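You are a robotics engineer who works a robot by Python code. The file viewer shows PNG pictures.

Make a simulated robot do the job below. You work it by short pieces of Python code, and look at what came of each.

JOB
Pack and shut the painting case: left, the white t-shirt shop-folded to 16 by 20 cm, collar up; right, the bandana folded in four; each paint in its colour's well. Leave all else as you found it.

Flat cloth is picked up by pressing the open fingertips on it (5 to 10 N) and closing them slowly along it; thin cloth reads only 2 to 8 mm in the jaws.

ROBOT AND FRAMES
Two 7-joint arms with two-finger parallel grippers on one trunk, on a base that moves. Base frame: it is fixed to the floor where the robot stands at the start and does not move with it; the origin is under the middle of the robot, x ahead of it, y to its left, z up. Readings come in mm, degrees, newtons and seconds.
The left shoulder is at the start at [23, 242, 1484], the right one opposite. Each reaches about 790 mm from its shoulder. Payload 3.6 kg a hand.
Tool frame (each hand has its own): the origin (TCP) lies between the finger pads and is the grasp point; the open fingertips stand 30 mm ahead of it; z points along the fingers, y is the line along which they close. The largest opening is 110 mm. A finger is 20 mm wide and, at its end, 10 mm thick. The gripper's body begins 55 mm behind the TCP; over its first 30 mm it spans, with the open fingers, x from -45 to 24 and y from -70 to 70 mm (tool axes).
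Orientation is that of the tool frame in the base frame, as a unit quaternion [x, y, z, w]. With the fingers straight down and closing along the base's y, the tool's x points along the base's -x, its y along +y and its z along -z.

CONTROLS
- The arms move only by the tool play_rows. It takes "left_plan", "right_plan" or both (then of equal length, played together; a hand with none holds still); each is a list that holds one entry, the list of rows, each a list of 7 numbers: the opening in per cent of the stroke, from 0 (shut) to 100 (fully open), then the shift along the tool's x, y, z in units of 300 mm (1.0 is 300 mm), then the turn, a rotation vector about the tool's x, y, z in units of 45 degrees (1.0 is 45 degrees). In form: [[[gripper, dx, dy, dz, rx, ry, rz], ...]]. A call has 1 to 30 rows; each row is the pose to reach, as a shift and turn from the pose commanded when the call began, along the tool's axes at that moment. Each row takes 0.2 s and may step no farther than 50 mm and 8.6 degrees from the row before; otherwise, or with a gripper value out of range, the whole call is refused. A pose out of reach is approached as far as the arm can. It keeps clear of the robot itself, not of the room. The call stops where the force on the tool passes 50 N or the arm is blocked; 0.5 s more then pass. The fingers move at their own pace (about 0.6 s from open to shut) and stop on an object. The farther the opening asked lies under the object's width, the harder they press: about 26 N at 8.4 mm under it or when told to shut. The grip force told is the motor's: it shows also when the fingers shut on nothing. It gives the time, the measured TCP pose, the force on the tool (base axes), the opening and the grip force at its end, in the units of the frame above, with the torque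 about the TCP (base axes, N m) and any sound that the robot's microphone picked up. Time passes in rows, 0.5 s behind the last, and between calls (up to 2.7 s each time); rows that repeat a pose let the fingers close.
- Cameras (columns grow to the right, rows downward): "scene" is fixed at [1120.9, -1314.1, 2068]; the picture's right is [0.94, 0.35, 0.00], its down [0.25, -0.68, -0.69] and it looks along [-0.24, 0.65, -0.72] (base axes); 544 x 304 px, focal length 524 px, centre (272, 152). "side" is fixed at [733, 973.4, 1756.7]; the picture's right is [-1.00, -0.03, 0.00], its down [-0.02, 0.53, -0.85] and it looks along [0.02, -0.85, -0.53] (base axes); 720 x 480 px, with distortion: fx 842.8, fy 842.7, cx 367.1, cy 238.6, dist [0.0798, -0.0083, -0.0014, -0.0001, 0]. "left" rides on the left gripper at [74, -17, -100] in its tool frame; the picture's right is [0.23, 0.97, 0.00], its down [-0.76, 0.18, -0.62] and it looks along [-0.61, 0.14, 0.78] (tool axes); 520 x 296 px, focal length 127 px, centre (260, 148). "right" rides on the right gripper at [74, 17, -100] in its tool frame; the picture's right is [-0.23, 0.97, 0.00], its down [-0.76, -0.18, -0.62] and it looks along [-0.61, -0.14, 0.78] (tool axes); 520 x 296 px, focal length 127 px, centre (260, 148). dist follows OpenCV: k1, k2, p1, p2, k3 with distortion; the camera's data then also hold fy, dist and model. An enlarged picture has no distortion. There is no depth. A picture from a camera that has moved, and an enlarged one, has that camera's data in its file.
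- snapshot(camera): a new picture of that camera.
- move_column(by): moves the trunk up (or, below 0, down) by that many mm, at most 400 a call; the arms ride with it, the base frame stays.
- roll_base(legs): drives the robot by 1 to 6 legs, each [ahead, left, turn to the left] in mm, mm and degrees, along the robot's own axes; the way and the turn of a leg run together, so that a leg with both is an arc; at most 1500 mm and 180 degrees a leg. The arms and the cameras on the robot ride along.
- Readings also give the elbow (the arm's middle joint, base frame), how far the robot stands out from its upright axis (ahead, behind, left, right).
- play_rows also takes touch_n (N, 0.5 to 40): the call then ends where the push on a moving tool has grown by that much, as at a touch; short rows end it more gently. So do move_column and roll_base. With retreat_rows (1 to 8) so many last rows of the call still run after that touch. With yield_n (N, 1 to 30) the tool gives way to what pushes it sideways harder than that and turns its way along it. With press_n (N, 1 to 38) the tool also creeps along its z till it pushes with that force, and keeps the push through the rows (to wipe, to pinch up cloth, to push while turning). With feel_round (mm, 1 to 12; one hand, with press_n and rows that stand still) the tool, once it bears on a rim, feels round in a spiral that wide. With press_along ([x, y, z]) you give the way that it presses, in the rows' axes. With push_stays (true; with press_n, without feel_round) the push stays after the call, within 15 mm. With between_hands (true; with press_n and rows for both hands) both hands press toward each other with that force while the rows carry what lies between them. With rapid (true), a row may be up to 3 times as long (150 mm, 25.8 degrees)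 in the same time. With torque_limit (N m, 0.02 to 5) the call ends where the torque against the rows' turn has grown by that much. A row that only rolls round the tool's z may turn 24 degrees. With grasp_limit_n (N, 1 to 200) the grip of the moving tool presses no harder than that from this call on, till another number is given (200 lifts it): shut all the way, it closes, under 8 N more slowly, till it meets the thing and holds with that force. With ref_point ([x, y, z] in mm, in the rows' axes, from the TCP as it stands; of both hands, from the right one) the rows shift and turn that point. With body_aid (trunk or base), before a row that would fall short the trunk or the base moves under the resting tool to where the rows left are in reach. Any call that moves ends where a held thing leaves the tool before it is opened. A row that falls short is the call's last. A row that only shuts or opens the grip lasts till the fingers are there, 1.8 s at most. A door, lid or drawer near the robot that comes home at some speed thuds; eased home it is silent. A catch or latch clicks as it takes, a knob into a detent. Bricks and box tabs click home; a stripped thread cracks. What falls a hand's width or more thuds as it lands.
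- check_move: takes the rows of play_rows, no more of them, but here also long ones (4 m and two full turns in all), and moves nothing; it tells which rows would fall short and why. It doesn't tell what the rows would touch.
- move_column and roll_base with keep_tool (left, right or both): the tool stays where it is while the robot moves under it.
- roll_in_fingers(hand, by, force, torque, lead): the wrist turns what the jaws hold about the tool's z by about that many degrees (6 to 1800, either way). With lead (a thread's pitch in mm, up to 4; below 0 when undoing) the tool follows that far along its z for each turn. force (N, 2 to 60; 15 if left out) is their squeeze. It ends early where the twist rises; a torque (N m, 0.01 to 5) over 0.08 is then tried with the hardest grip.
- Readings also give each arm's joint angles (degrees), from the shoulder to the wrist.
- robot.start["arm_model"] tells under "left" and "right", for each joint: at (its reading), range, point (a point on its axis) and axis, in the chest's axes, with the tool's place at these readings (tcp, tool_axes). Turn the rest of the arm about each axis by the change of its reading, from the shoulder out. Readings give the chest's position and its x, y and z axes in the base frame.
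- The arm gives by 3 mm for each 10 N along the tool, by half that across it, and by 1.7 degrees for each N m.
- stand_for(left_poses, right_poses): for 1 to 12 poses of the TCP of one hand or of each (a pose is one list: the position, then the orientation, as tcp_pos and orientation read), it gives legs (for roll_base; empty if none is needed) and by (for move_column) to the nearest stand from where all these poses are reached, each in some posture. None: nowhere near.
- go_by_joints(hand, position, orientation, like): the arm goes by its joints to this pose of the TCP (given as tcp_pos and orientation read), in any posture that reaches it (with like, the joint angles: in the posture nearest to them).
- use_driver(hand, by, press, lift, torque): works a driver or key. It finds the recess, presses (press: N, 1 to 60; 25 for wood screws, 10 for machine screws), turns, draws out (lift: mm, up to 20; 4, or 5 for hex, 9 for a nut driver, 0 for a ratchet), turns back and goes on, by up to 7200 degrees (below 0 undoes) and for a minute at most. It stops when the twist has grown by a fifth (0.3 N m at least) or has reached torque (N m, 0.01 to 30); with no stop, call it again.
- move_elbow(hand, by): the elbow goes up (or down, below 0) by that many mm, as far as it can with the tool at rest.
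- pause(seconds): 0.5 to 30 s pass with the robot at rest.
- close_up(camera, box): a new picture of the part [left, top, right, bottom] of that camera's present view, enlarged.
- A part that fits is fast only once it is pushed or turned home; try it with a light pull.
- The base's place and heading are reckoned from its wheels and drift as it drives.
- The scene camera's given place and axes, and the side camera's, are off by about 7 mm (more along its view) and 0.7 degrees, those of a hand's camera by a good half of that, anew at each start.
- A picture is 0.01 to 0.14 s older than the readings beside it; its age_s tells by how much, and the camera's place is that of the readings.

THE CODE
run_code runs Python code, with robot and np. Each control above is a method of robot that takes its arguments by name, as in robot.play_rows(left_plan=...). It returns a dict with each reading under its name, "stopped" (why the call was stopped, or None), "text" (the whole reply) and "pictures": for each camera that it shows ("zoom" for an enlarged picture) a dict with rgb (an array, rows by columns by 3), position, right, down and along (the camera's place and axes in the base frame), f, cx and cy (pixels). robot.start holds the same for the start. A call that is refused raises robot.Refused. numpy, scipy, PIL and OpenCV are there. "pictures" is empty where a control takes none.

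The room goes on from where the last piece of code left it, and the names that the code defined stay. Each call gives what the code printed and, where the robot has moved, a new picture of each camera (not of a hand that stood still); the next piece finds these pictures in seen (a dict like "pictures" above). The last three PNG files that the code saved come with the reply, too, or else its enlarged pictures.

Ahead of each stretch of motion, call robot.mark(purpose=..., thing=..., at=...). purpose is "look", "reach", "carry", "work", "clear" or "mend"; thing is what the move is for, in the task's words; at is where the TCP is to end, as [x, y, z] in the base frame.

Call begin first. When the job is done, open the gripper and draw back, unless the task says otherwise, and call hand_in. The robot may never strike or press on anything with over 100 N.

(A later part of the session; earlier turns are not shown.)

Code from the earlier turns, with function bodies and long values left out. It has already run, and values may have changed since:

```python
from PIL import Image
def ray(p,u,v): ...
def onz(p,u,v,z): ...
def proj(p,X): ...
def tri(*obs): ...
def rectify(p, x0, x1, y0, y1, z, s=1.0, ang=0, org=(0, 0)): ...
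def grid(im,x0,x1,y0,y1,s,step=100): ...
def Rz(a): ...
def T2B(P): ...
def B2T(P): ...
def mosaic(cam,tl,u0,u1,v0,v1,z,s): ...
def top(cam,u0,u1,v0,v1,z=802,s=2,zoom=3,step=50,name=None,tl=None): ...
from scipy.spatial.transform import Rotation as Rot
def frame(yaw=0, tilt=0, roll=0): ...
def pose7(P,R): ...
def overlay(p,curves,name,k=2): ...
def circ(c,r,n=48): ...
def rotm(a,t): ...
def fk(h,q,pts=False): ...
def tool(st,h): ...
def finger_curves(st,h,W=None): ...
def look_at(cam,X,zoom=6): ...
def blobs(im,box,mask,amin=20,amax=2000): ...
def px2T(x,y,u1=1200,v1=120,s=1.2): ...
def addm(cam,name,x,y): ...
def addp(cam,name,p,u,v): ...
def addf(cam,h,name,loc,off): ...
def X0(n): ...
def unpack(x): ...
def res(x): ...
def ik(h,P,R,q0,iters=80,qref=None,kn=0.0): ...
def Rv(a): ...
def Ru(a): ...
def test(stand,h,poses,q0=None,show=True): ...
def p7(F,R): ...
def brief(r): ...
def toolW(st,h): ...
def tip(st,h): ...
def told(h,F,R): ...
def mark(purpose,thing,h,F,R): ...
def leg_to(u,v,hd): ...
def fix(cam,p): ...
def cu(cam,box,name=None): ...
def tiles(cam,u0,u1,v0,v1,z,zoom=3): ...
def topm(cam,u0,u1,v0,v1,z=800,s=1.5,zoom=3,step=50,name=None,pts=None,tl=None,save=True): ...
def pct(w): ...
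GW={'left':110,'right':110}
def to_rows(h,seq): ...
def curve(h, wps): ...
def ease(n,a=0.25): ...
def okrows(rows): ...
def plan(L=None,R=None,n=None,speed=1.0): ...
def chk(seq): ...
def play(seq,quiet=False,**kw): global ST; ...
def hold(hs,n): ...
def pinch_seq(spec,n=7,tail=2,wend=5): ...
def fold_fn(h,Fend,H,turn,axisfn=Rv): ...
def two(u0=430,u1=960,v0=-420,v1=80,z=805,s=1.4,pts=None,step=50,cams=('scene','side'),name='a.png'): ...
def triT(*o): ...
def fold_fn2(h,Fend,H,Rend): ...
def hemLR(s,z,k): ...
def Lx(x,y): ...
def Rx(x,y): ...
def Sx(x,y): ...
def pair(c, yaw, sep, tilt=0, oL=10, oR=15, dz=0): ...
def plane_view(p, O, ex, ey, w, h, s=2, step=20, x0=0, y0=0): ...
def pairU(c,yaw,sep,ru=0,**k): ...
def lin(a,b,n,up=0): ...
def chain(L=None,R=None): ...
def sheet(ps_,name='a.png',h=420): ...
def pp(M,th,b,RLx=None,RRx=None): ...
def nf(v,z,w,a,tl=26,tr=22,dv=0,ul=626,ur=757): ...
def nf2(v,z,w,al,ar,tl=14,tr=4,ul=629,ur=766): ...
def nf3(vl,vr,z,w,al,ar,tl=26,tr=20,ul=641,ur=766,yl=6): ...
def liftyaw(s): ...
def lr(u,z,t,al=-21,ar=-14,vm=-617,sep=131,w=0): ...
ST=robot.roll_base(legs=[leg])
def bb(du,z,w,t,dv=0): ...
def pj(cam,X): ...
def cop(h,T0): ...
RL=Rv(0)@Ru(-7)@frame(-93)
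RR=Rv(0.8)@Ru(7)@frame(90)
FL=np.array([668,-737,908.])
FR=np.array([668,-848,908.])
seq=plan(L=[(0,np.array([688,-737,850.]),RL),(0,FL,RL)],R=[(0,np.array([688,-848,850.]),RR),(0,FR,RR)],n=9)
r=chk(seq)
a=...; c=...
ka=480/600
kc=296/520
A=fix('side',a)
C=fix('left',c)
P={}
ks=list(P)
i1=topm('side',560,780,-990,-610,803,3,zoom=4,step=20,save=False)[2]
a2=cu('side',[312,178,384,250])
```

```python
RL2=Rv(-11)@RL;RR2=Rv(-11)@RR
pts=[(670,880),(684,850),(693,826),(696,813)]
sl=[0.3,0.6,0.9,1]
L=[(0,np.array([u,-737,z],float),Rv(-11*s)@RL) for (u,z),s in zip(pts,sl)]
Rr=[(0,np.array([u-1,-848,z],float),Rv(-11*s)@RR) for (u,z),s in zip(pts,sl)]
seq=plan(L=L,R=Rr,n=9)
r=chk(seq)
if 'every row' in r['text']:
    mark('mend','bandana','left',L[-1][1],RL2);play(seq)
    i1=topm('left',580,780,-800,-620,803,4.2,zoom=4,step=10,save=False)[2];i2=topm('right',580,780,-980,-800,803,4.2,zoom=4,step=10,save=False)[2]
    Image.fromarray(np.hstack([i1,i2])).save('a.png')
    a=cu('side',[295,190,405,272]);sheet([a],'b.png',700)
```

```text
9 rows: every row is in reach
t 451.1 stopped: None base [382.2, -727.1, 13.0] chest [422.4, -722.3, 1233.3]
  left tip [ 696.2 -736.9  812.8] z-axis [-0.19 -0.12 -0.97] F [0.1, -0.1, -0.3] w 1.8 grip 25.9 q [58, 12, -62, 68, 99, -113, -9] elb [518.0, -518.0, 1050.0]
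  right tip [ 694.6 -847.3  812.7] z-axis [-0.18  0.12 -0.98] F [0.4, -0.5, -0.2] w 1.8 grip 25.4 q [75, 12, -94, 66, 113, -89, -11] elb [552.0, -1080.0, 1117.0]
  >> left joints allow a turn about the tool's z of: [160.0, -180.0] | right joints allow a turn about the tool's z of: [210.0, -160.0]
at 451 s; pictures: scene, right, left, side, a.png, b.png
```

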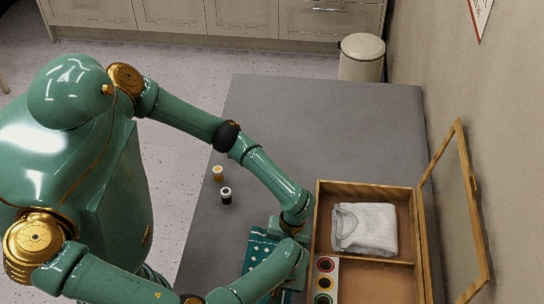

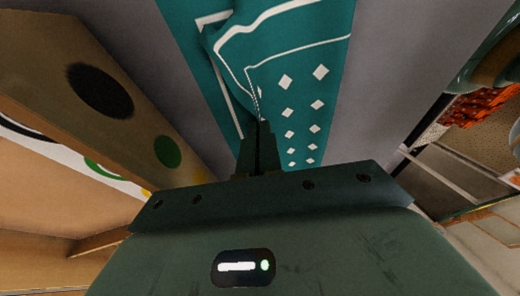

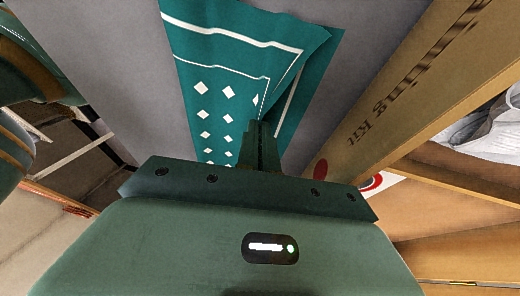

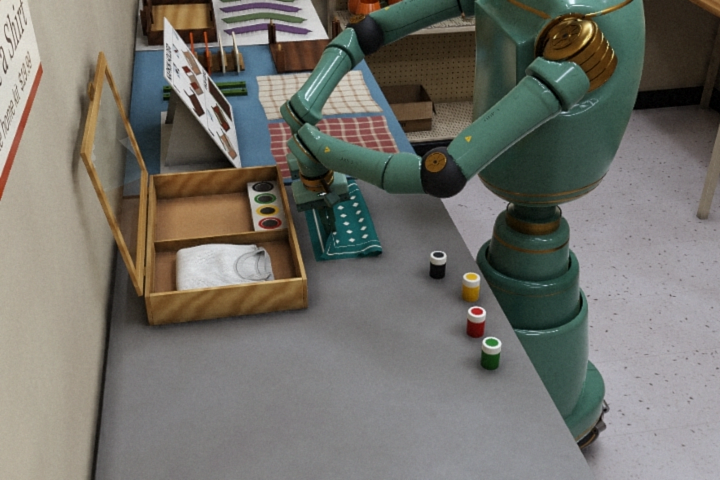

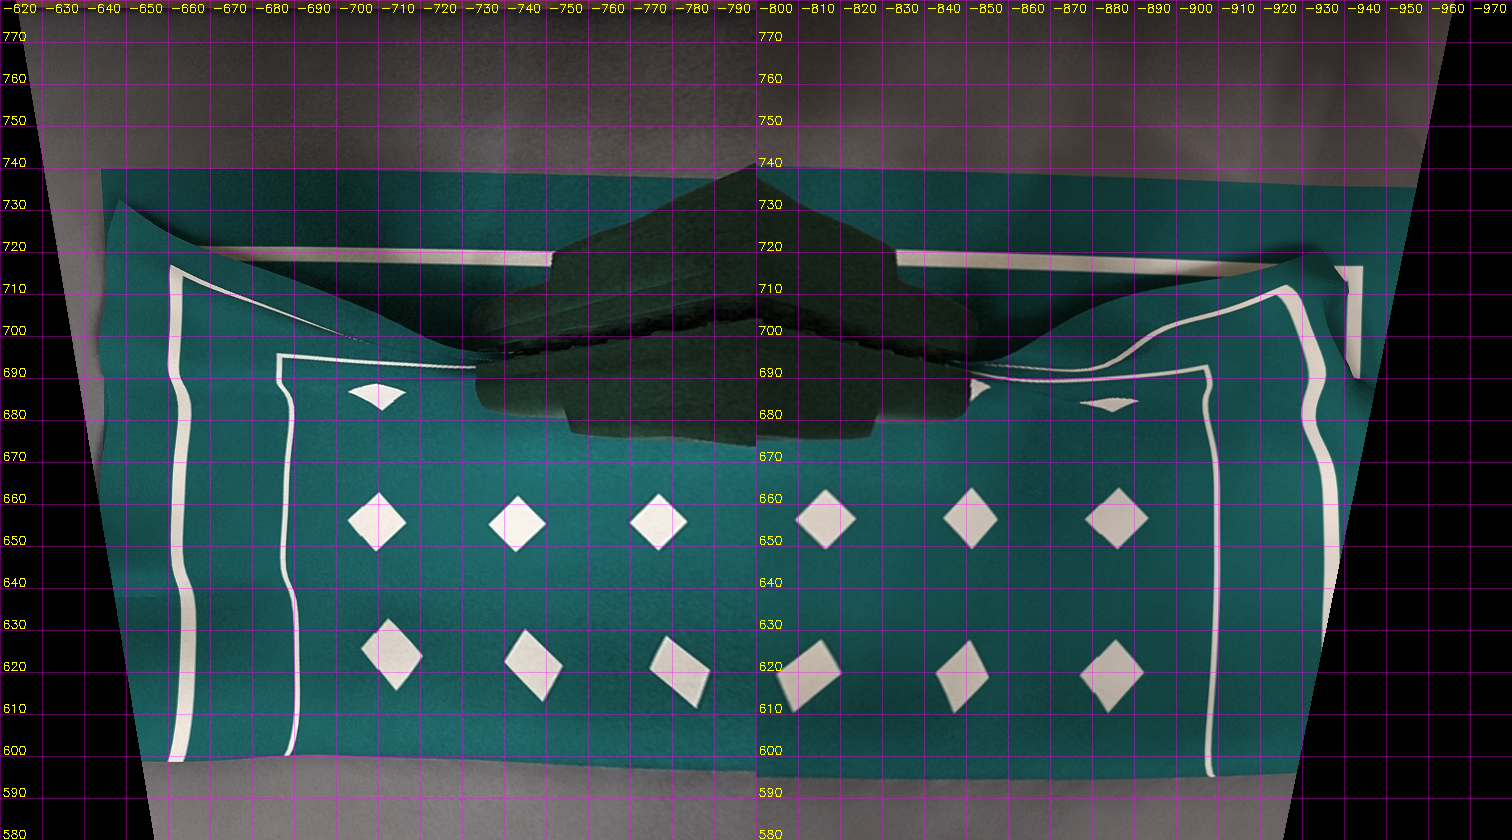

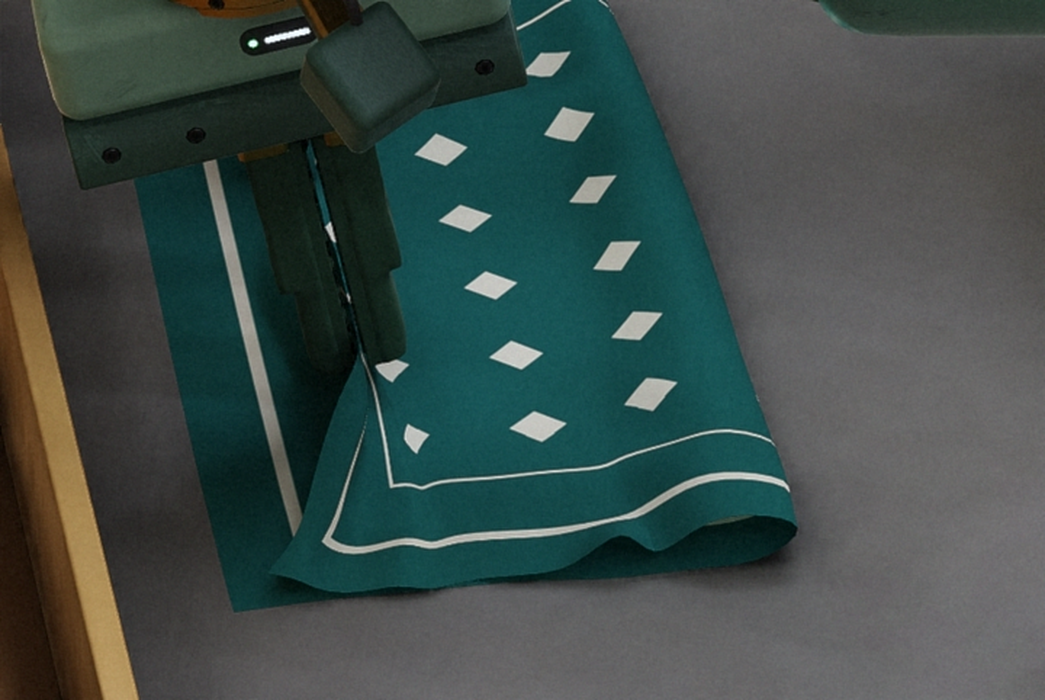

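```python
def rel(v,R0,du=0,t0=0):
    return [(14,np.array([703+du,v,812.]),Rv(-6)@R0),(26,np.array([712+du,v,809.5]),Rv(-1)@R0),(26,np.array([724+du,v,807.5]),Rv(2)@R0),(24,np.array([736+du,v,806.5]),Rv(3)@R0),(20,np.array([747+du,v,806.5]),Rv(3)@R0),(18,np.array([753+du,v,810.]),Rv(3)@R0),(18,np.array([752+du,v,828.]),Rv(3)@R0),(18,np.array([745+du,v,850.]),Rv(3)@R0)]
seq={'left':rel(-737,RL),'right':rel(-848,RR,-1)}
r=chk(seq)
if 'every row' in r['text']:
    mark('clear','bandana','left',*seq['left'][-1][1:]);play(seq)
    i1=topm('left',580,780,-800,-620,803,4.2,zoom=4,step=10,save=False)[2];i2=topm('right',580,780,-980,-800,803,4.2,zoom=4,step=10,save=False)[2]
    Image.fromarray(np.hstack([i1,i2])).save('a.png')
    a=cu('side',[295,180,405,272]);sheet([a],'b.png',700)
```

```text
8 rows: every row is in reach
t 453.3 stopped: None base [382.2, -727.1, 13.0] chest [422.7, -722.0, 1232.8]
  left tip [ 745.2 -736.9  850. ] z-axis [ 0.05 -0.12 -0.99] F [0.0, 0.2, 0.8] w 19.8 grip 0.1 q [60, 14, -61, 74, 88, -108, -10] elb [523.0, -508.0, 1060.0]
  right tip [ 744.3 -848.5  850.3] z-axis [ 0.07  0.12 -0.99] F [0.3, -0.3, 0.1] w 18.0 grip 0.1 q [80, 15, -94, 73, 101, -82, -7] elb [559.0, -1096.0, 1141.0]
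  >> left joints allow a turn about the tool's z of: [160.0, -180.0] | right joints allow a turn about the tool's z of: [200.0, -160.0]
at 453 s; pictures: scene, right, left, side, a.png, b.png
```

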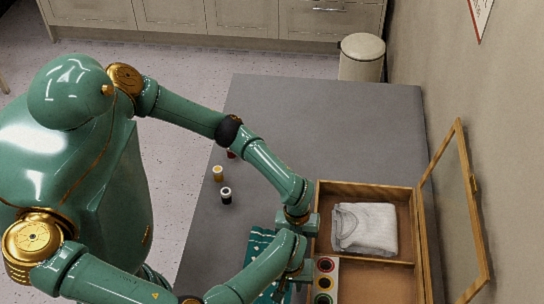

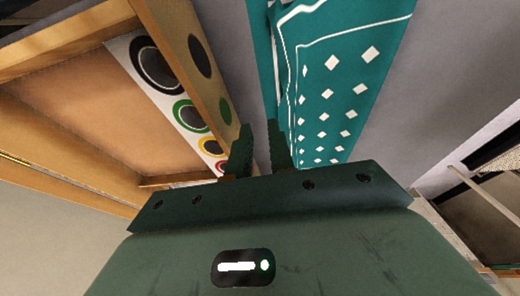

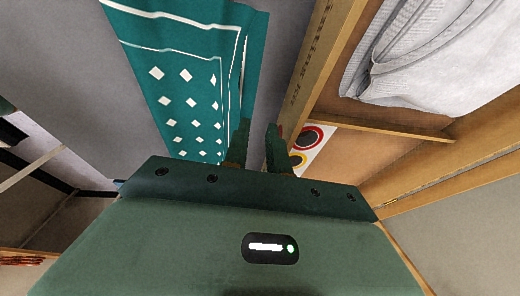

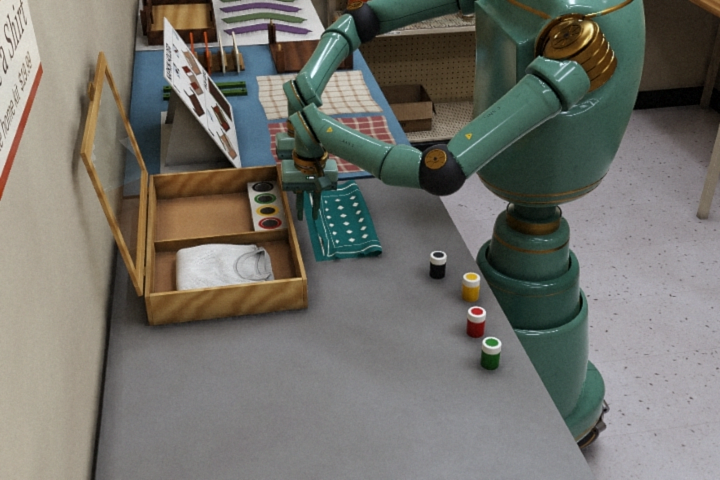

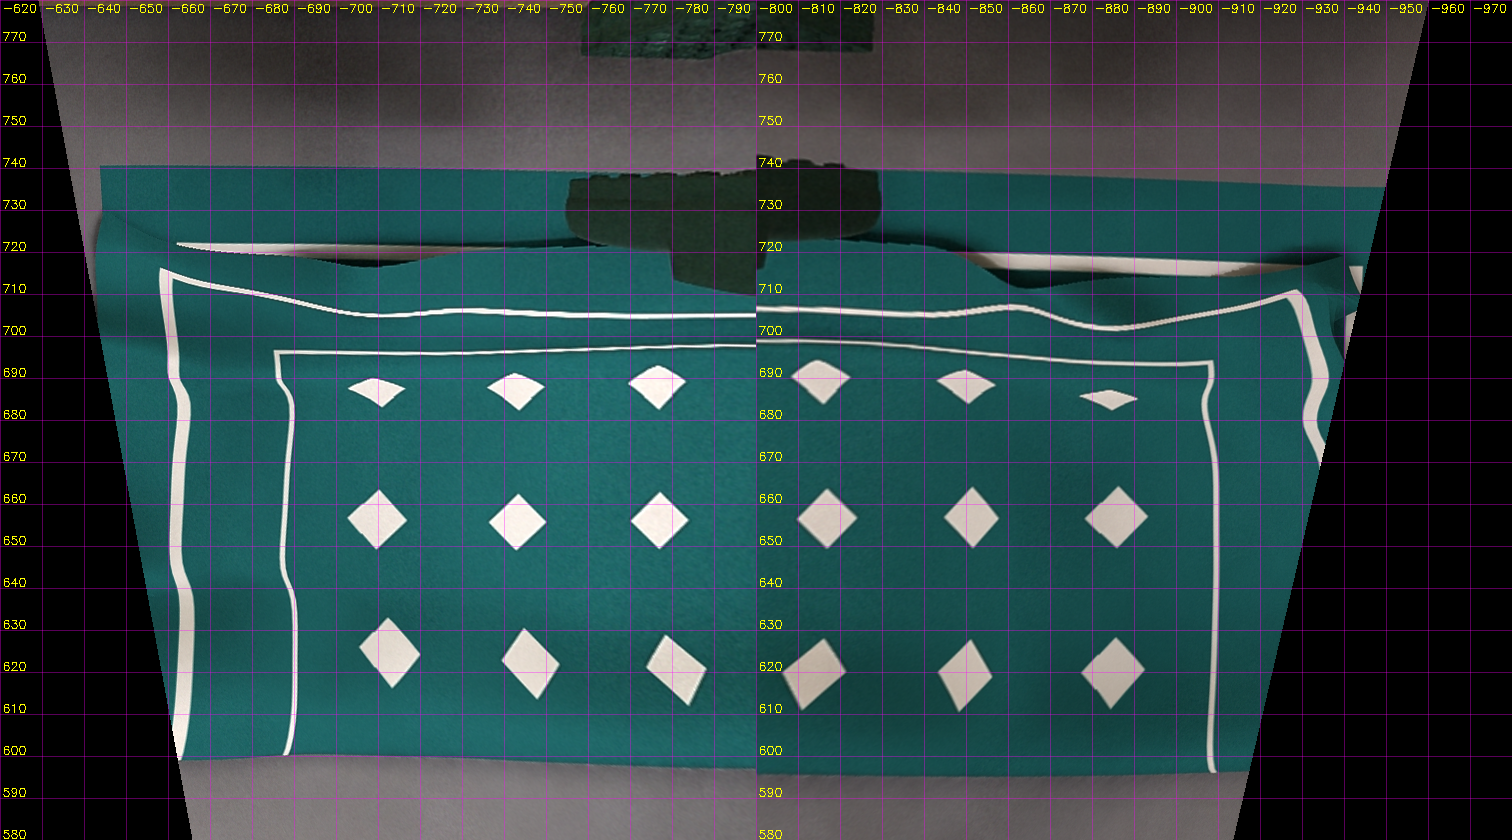

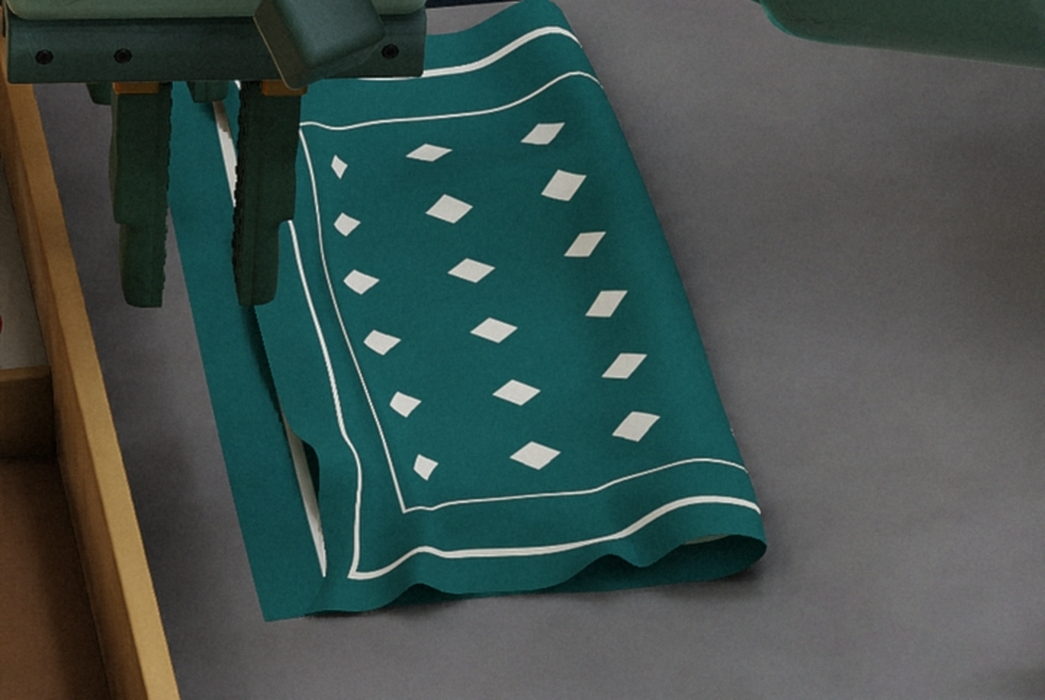

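```python
d=cu('right',[235,0,345,62]);e=cu('right',[200,0,460,150]);sheet([d,e],'a.png',520)
two(540,800,-1000,-600,z=803,s=2.0,name='b.png')
```

```text
at 453 s; pictures: a.png, b.png
```

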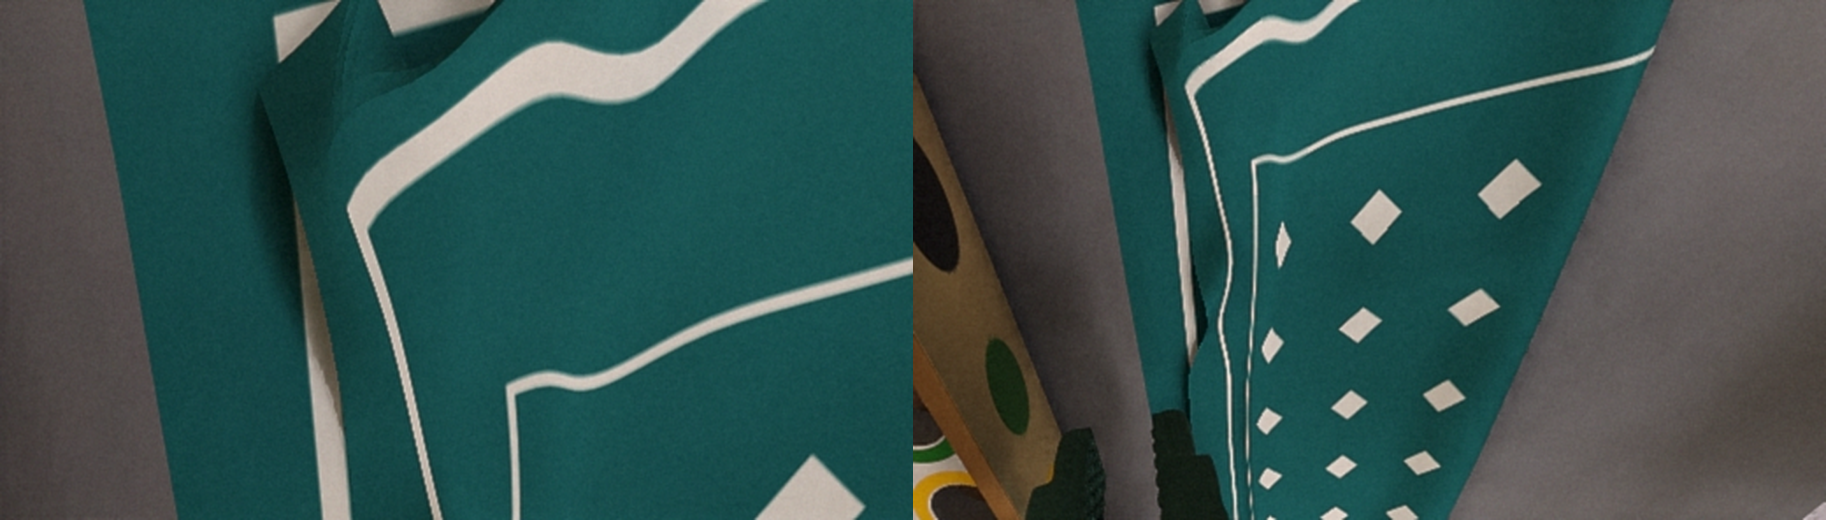

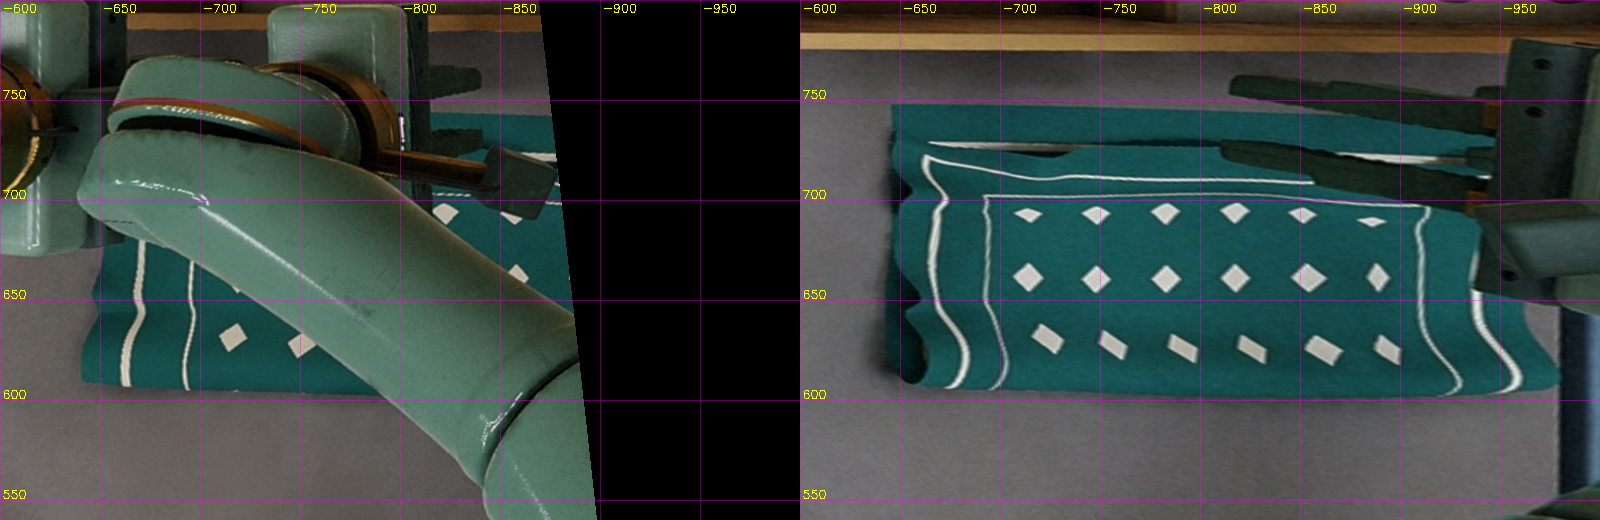

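```python
def pair(cu_,cv,z,yaw,sep,al,ar,t=0,w=0,dz=0,tr=0):
    o=Rz(yaw)@np.array([0,sep/2,0.]);C=np.array([cu_,cv,z],float)
    return (w,C+o+[0,0,dz],Rz(yaw)@Rv(t)@Ru(al)@frame(-90)),(w,C-o,Rz(yaw)@Rv(t+tr)@Ru(ar)@frame(90))
def pw(ps): return dict(L=[p[0] for p in ps],R=[p[1] for p in ps])
ps=[pair(722,-795,862,25,114,-11,6,2,28),pair(690,-798,862,60,114,-16,4,1,40),pair(670,-799.5,838,88.4,110,-19,3,0,46,dz=3,tr=.7)]
seq=plan(**pw(ps));r=chk(seq)
r=chain(**pw(ps+[pair(670,-799.5,802,88.4,110,-19,3,0,46,dz=3),pair(670,-799.5,900,88.4,110,-19,3),pair(680,-799.5,980,88.4,110,-19,3),pair(700,-799.5,1020,45,110,-19,3),pair(720,-799.5,1040,0,110,-19,3)]))
for q in (pair(1020,-825,950,0,110,-22,0,50),pair(960,-825,880,0,110,-22,0,32),pair(899,-825,815,0,110,-22,0,15)):
    pass
def pose_(h,q):
    P,R=told(h,q[1],q[2])[:2];return [float(x) for x in P]+[float(x) for x in (Rot.from_matrix(R).as_quat() if np.shape(R)==(3,3) else R)]
qs=[pair(1020,-825,950,0,110,-22,0,50),pair(960,-825,880,0,110,-22,0,32),pair(899,-825,815,0,110,-22,0,15)]
print(robot.stand_for(left_poses=[pose_('left',q[0]) for q in qs],right_poses=[pose_('right',q[1]) for q in qs])['text'])
```

```text
14 rows: every row is in reach
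8 rows: every row is in reach
legs: []
by: -300.0
at 453 s; pictures: scene, side
```

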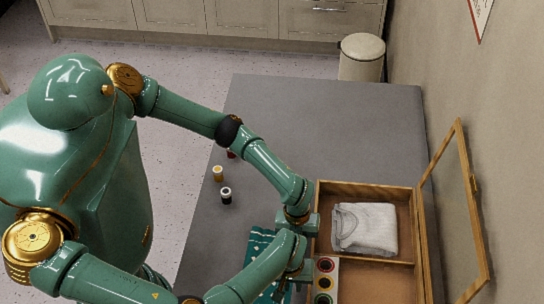

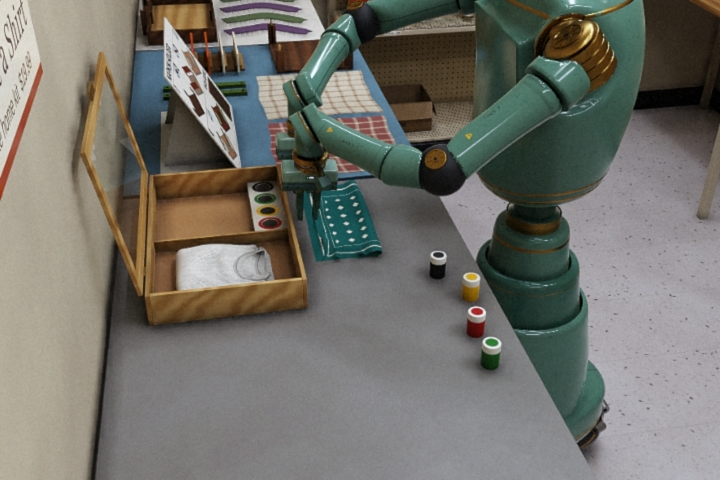

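```python
mark('reach','bandana','right',ps[-1][1][1],ps[-1][1][2]);play(seq)
i1=topm('left',560,780,-990,-610,803,2.4,zoom=3,step=20,save=False)[2];i2=topm('right',560,780,-990,-610,803,2.4,zoom=3,step=20,save=False)[2]
Image.fromarray(np.hstack([i1,i2])).save('a.png')
```

```text
t 456.5 stopped: None base [382.2, -727.1, 13.0] chest [422.6, -722.0, 1233.1]
  left tip [ 614.9 -798.3  841.6] z-axis [ 0.32 -0.01 -0.95] F [-0.2, 0.6, 1.1] w 45.8 grip 0.0 q [44, 11, -69, 107, 68, -127, 117] elb [464.0, -525.0, 990.0]
  right tip [ 725.5 -801.6  837.9] z-axis [-0.06  0.02 -1.  ] F [0.3, -0.3, 0.1] w 44.4 grip 0.1 q [75, 1, -88, 56, 104, -97, -93] elb [556.0, -1019.0, 1121.0]
  >> left joints allow a turn about the tool's z of: [300.0, -80.0] | right joints allow a turn about the tool's z of: [290.0, -80.0]
at 457 s; pictures: scene, right, left, side, a.png
```

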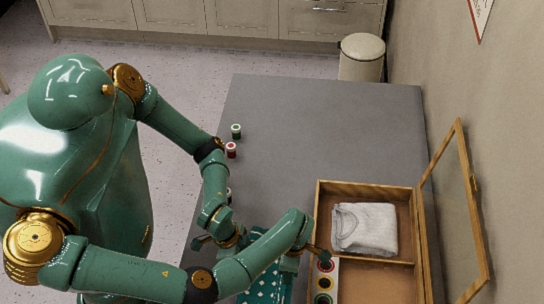

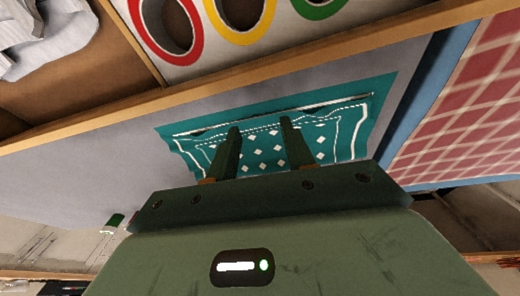

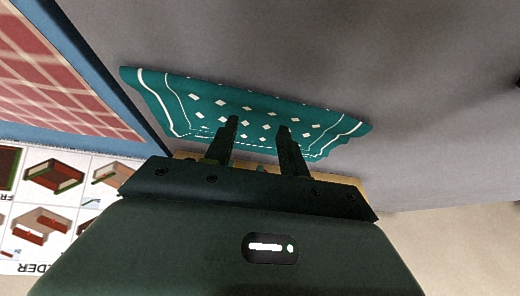

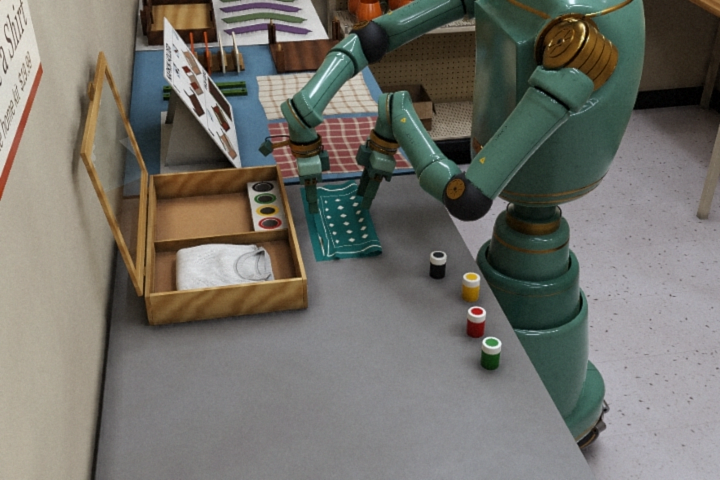

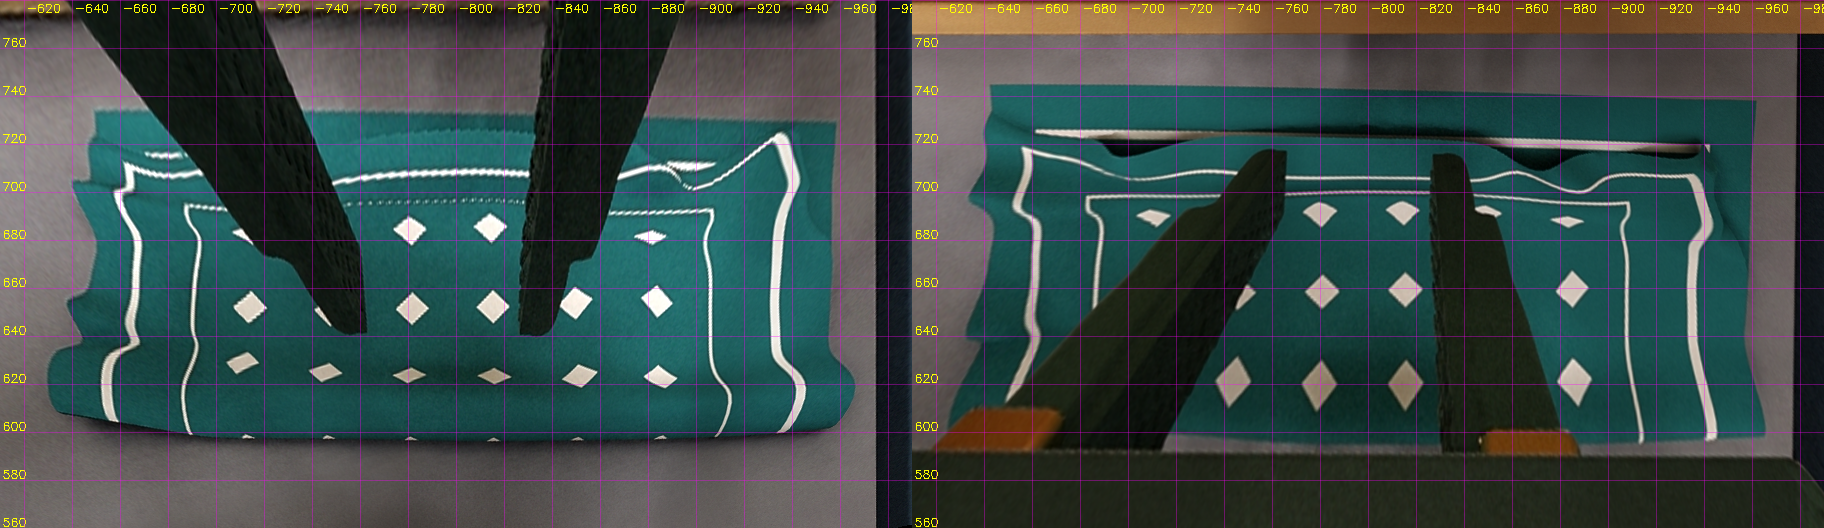

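```python
q=pair(670,-800,807,88.4,115,-19,3,0,46,dz=3,tr=.7)
seq=plan(L=[q[0]],R=[q[1]],n=4);play(seq,quiet=True)
T0={h:(np.array(ST[h+'_contact_force']),np.array(ST[h+'_torque'])) for h in('left','right')};print(T0)
play(hold(['left','right'],4),press_n=7.5)
print(cop('left',T0),cop('right',T0))
c=cu('left',[190,70,330,160]);d=cu('right',[190,70,330,160]);sheet([c,d],'a.png',500)
```

```text
{'left': (array([-0.2,  0.5,  1.1]), array([-0.07,  0.02, -0.02])), 'right': (array([ 0.2, -0.4,  0.1]), array([0.06, 0.03, 0.  ]))}
t 458.7 stopped: None base [382.2, -727.1, 13.0] chest [421.8, -722.5, 1233.1]
  left tip [ 613.8 -798.4  805.9] z-axis [ 0.33 -0.01 -0.95] F [-0.2, 0.4, 1.5] w 45.8 grip 0.1 q [42, 12, -72, 103, 59, -117, 112] elb [454.0, -521.0, 984.0]
  right tip [ 726.7 -800.9  800.8] z-axis [-0.05  0.01 -1.  ] F [1.3, -0.1, 8.2] w 44.4 grip 0.1 q [72, -2, -88, 49, 100, -93, -98] elb [546.0, -1003.0, 1103.0]
  >> left joints allow a turn about the tool's z of: [310.0, -90.0] | right joints allow a turn about the tool's z of: [270.0, -70.0]
(array([-0. , -0.1,  0.4]), np.float64(-16.9), np.float64(37.4)) (array([1.1, 0. , 8.1]), np.float64(6.9), np.float64(-23.1))
at 459 s; pictures: scene, right, left, side, a.png
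```

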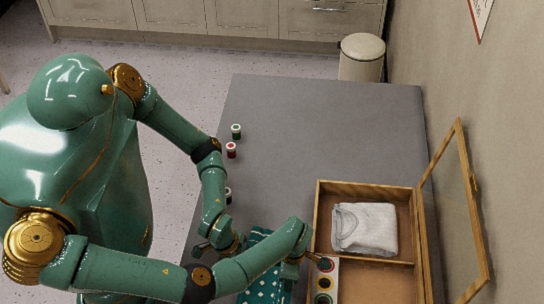

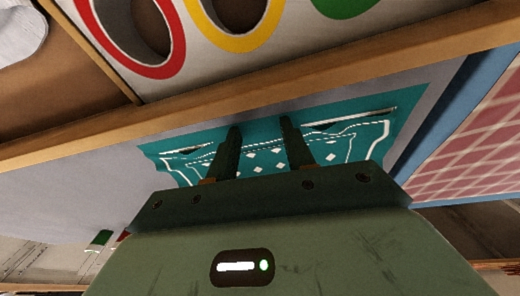

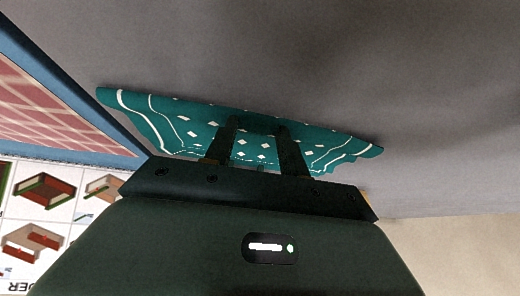

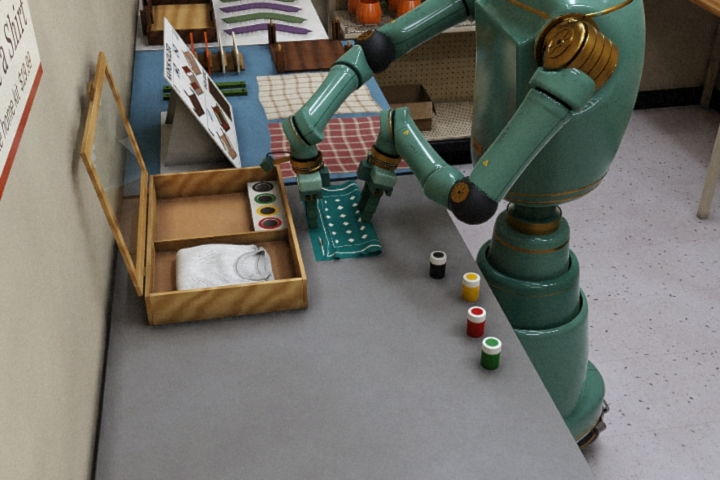

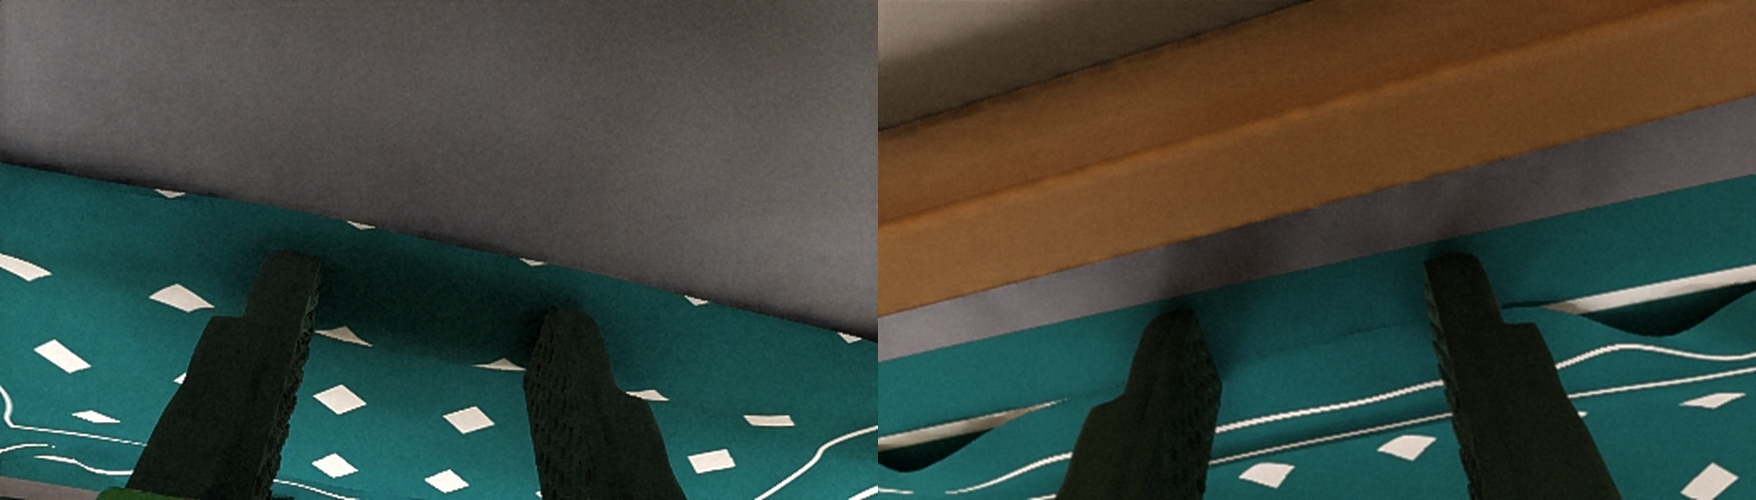

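```python
F,R=tip(ST,'right');F0,R0=tip(ST,'left')
play({'left':[(GW['left'],F0,R0)]*4,'right':[(GW['right'],F,Ru(-0.9)@R)]*4},press_n=7.5)
print(cop('left',T0),cop('right',T0))
```

```text
t 459.8 stopped: None base [382.2, -727.1, 13.0] chest [421.4, -722.6, 1233.1]
  left tip [ 614.5 -798.6  803.9] z-axis [ 0.33 -0.01 -0.95] F [-1.8, 0.4, 7.5] w 45.8 grip 0.1 q [42, 12, -72, 102, 59, -117, 111] elb [454.0, -521.0, 984.0]
  right tip [ 726.6 -800.6  800.7] z-axis [-0.04  0.   -1.  ] F [1.7, -1.0, 8.5] w 44.2 grip 0.0 q [72, -2, -88, 49, 99, -93, -98] elb [546.0, -1002.0, 1103.0]
  >> left joints allow a turn about the tool's z of: [310.0, -90.0] | right joints allow a turn about the tool's z of: [270.0, -70.0]
(array([-1.6,  0.3,  6.4]), np.float64(-0.7), np.float64(11.9)) (array([ 1.3, -0.9,  8.4]), np.float64(6.4), np.float64(14.1))
at 460 s; pictures: scene, side
```

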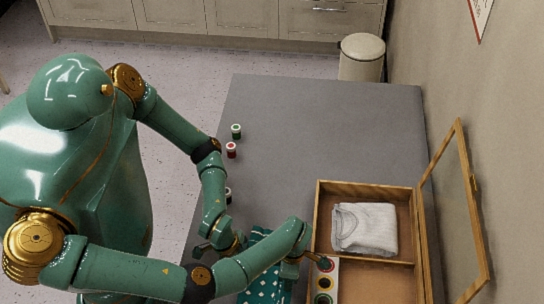

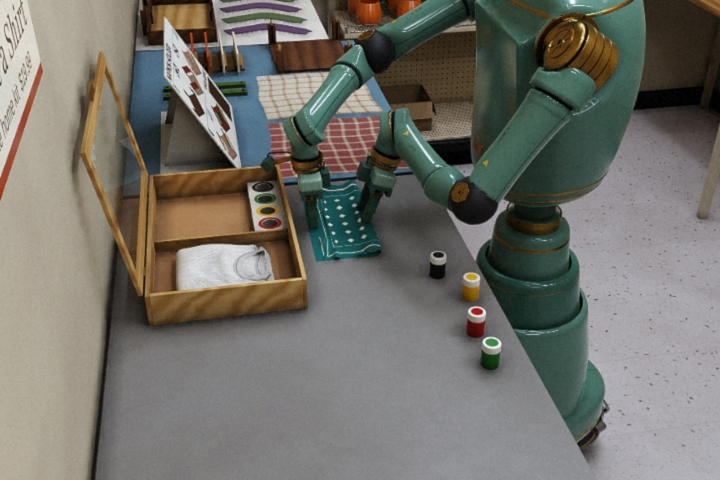

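```python
seq=pinch_seq({'left':[0,0,0],'right':[0,0,0]},n=10,tail=2)
seq={h:[(w,F,Ru(0.3)@R) for w,F,R in q] for h,q in seq.items()}
mark('work','bandana','right',*seq['right'][-1][1:]);play(seq,press_n=7.5)
c=cu('left',[90,50,400,180]);d=cu('right',[130,60,440,190]);sheet([c,d],'a.png',520)
a=cu('side',[290,170,410,272]);sheet([a],'b.png',700)
```

```text
t 468.8 stopped: None base [382.2, -727.1, 13.0] chest [421.3, -722.7, 1233.1]
  left tip [ 615.3 -799.   803.9] z-axis [ 0.34 -0.   -0.94] F [-1.1, 1.5, 9.5] w 2.0 grip 26.0 q [42, 12, -72, 102, 58, -117, 111] elb [454.0, -523.0, 983.0]
  right tip [ 726.5 -800.5  800.8] z-axis [-0.05  0.   -1.  ] F [-1.2, -1.3, 8.0] w 2.0 grip 25.7 q [72, -3, -88, 48, 100, -93, -98] elb [545.0, -1000.0, 1102.0]
  >> left joints allow a turn about the tool's z of: [310.0, -90.0] | right joints allow a turn about the tool's z of: [270.0, -70.0]
at 469 s; pictures: scene, right, left, side, a.png, b.png
```

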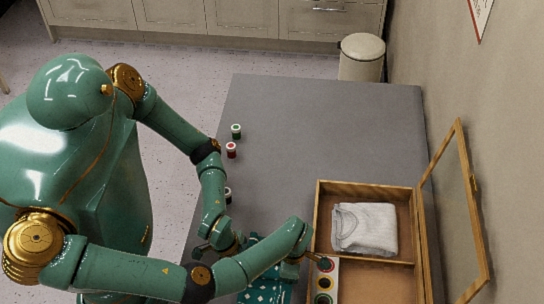

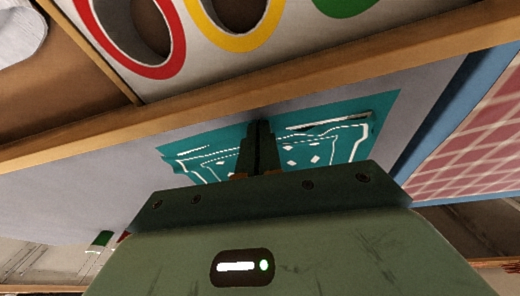

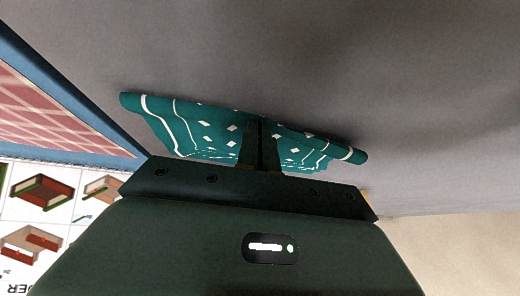

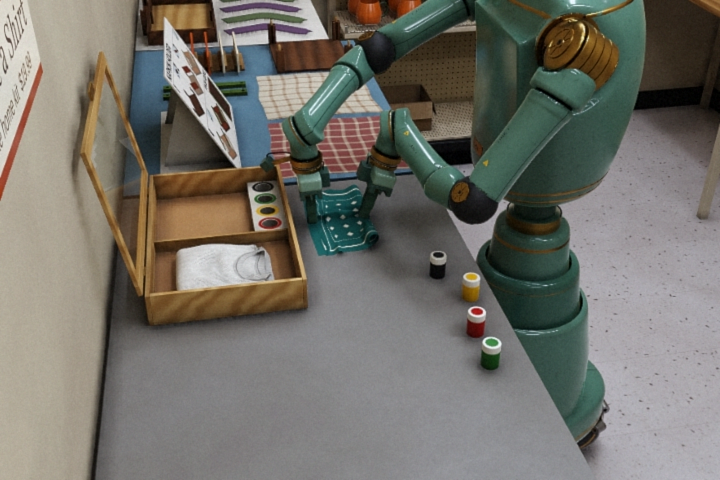

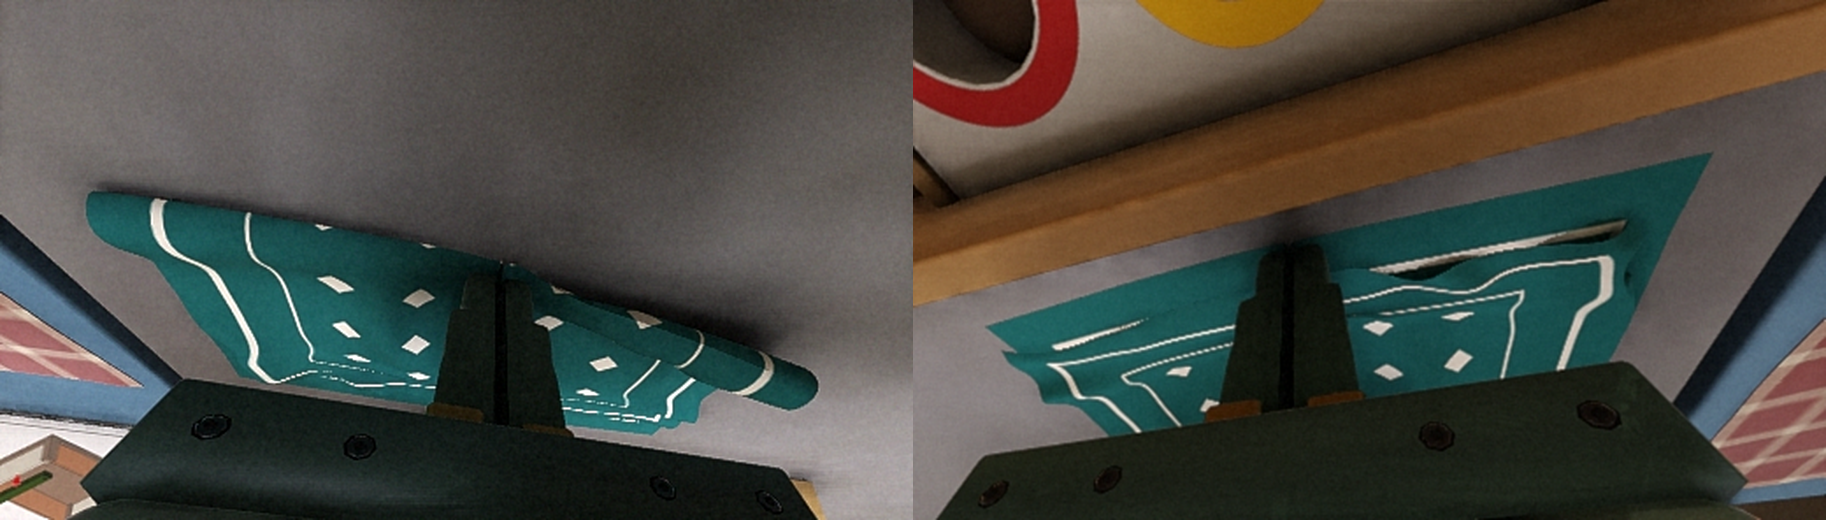

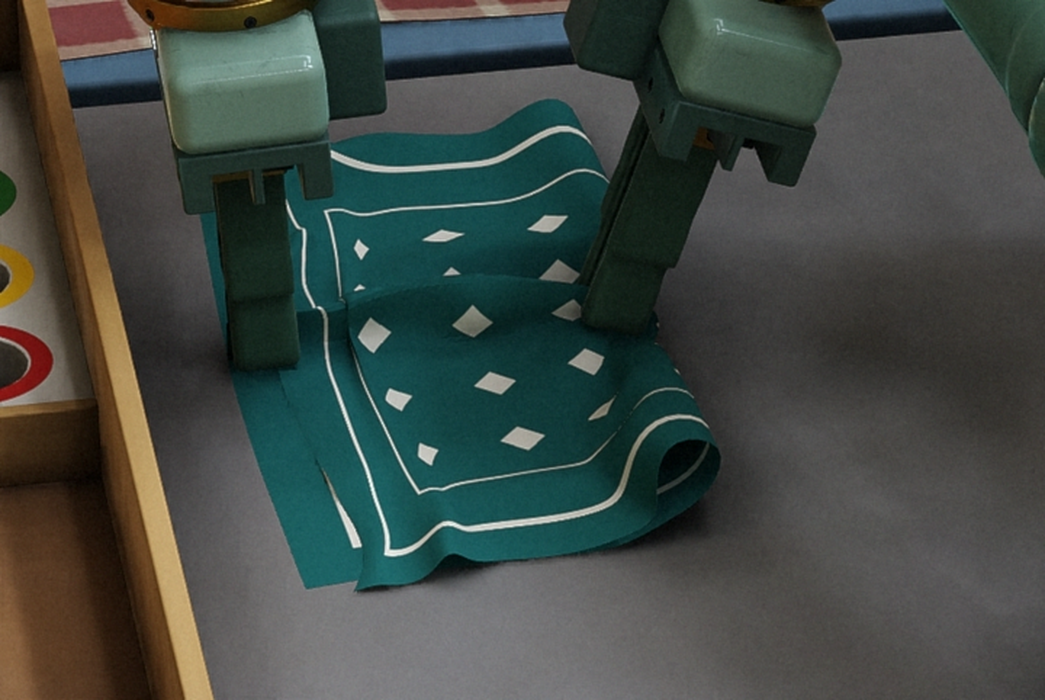

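```python
FL,RL=tip(ST,'left');FR,RR=tip(ST,'right')
seq=plan(L=[(0,FL+[0,0,60],RL),(0,FL+[5,0,180],RL)],R=[(0,FR+[0,0,62],RR),(0,FR+[5,0,182],RR)],n=12)
r=chk(seq)
if 'every row' in r['text']:
    mark('work','bandana','right',*seq['right'][-1][1:]);play(seq)
    c=cu('left',[110,10,410,180]);d=cu('right',[110,10,410,180]);sheet([c,d],'a.png',520)
    a=cu('side',[270,110,420,240]);b=cu('scene',[200,190,330,300]);sheet([a,b],'b.png',600)
```

```text
12 rows: every row is in reach
t 471.9 stopped: None base [382.2, -727.1, 13.0] chest [422.8, -722.0, 1233.0]
  left tip [ 622.6 -798.1  981. ] z-axis [ 0.33 -0.   -0.94] F [-0.3, 0.3, 1.3] w 2.0 grip 26.5 q [74, 13, -76, 115, 106, -138, 142] elb [555.0, -519.0, 1117.0]
  right tip [ 731.3 -800.7  980.6] z-axis [-0.05  0.   -1.  ] F [0.3, -0.5, 0.0] w 2.0 grip 26.1 q [90, 4, -84, 66, 122, -114, -79] elb [575.0, -1034.0, 1197.0]
  >> left joints allow a turn about the tool's z of: [320.0, -30.0] | right joints allow a turn about the tool's z of: [280.0, -100.0]
at 472 s; pictures: scene, right, left, side, a.png, b.png
```

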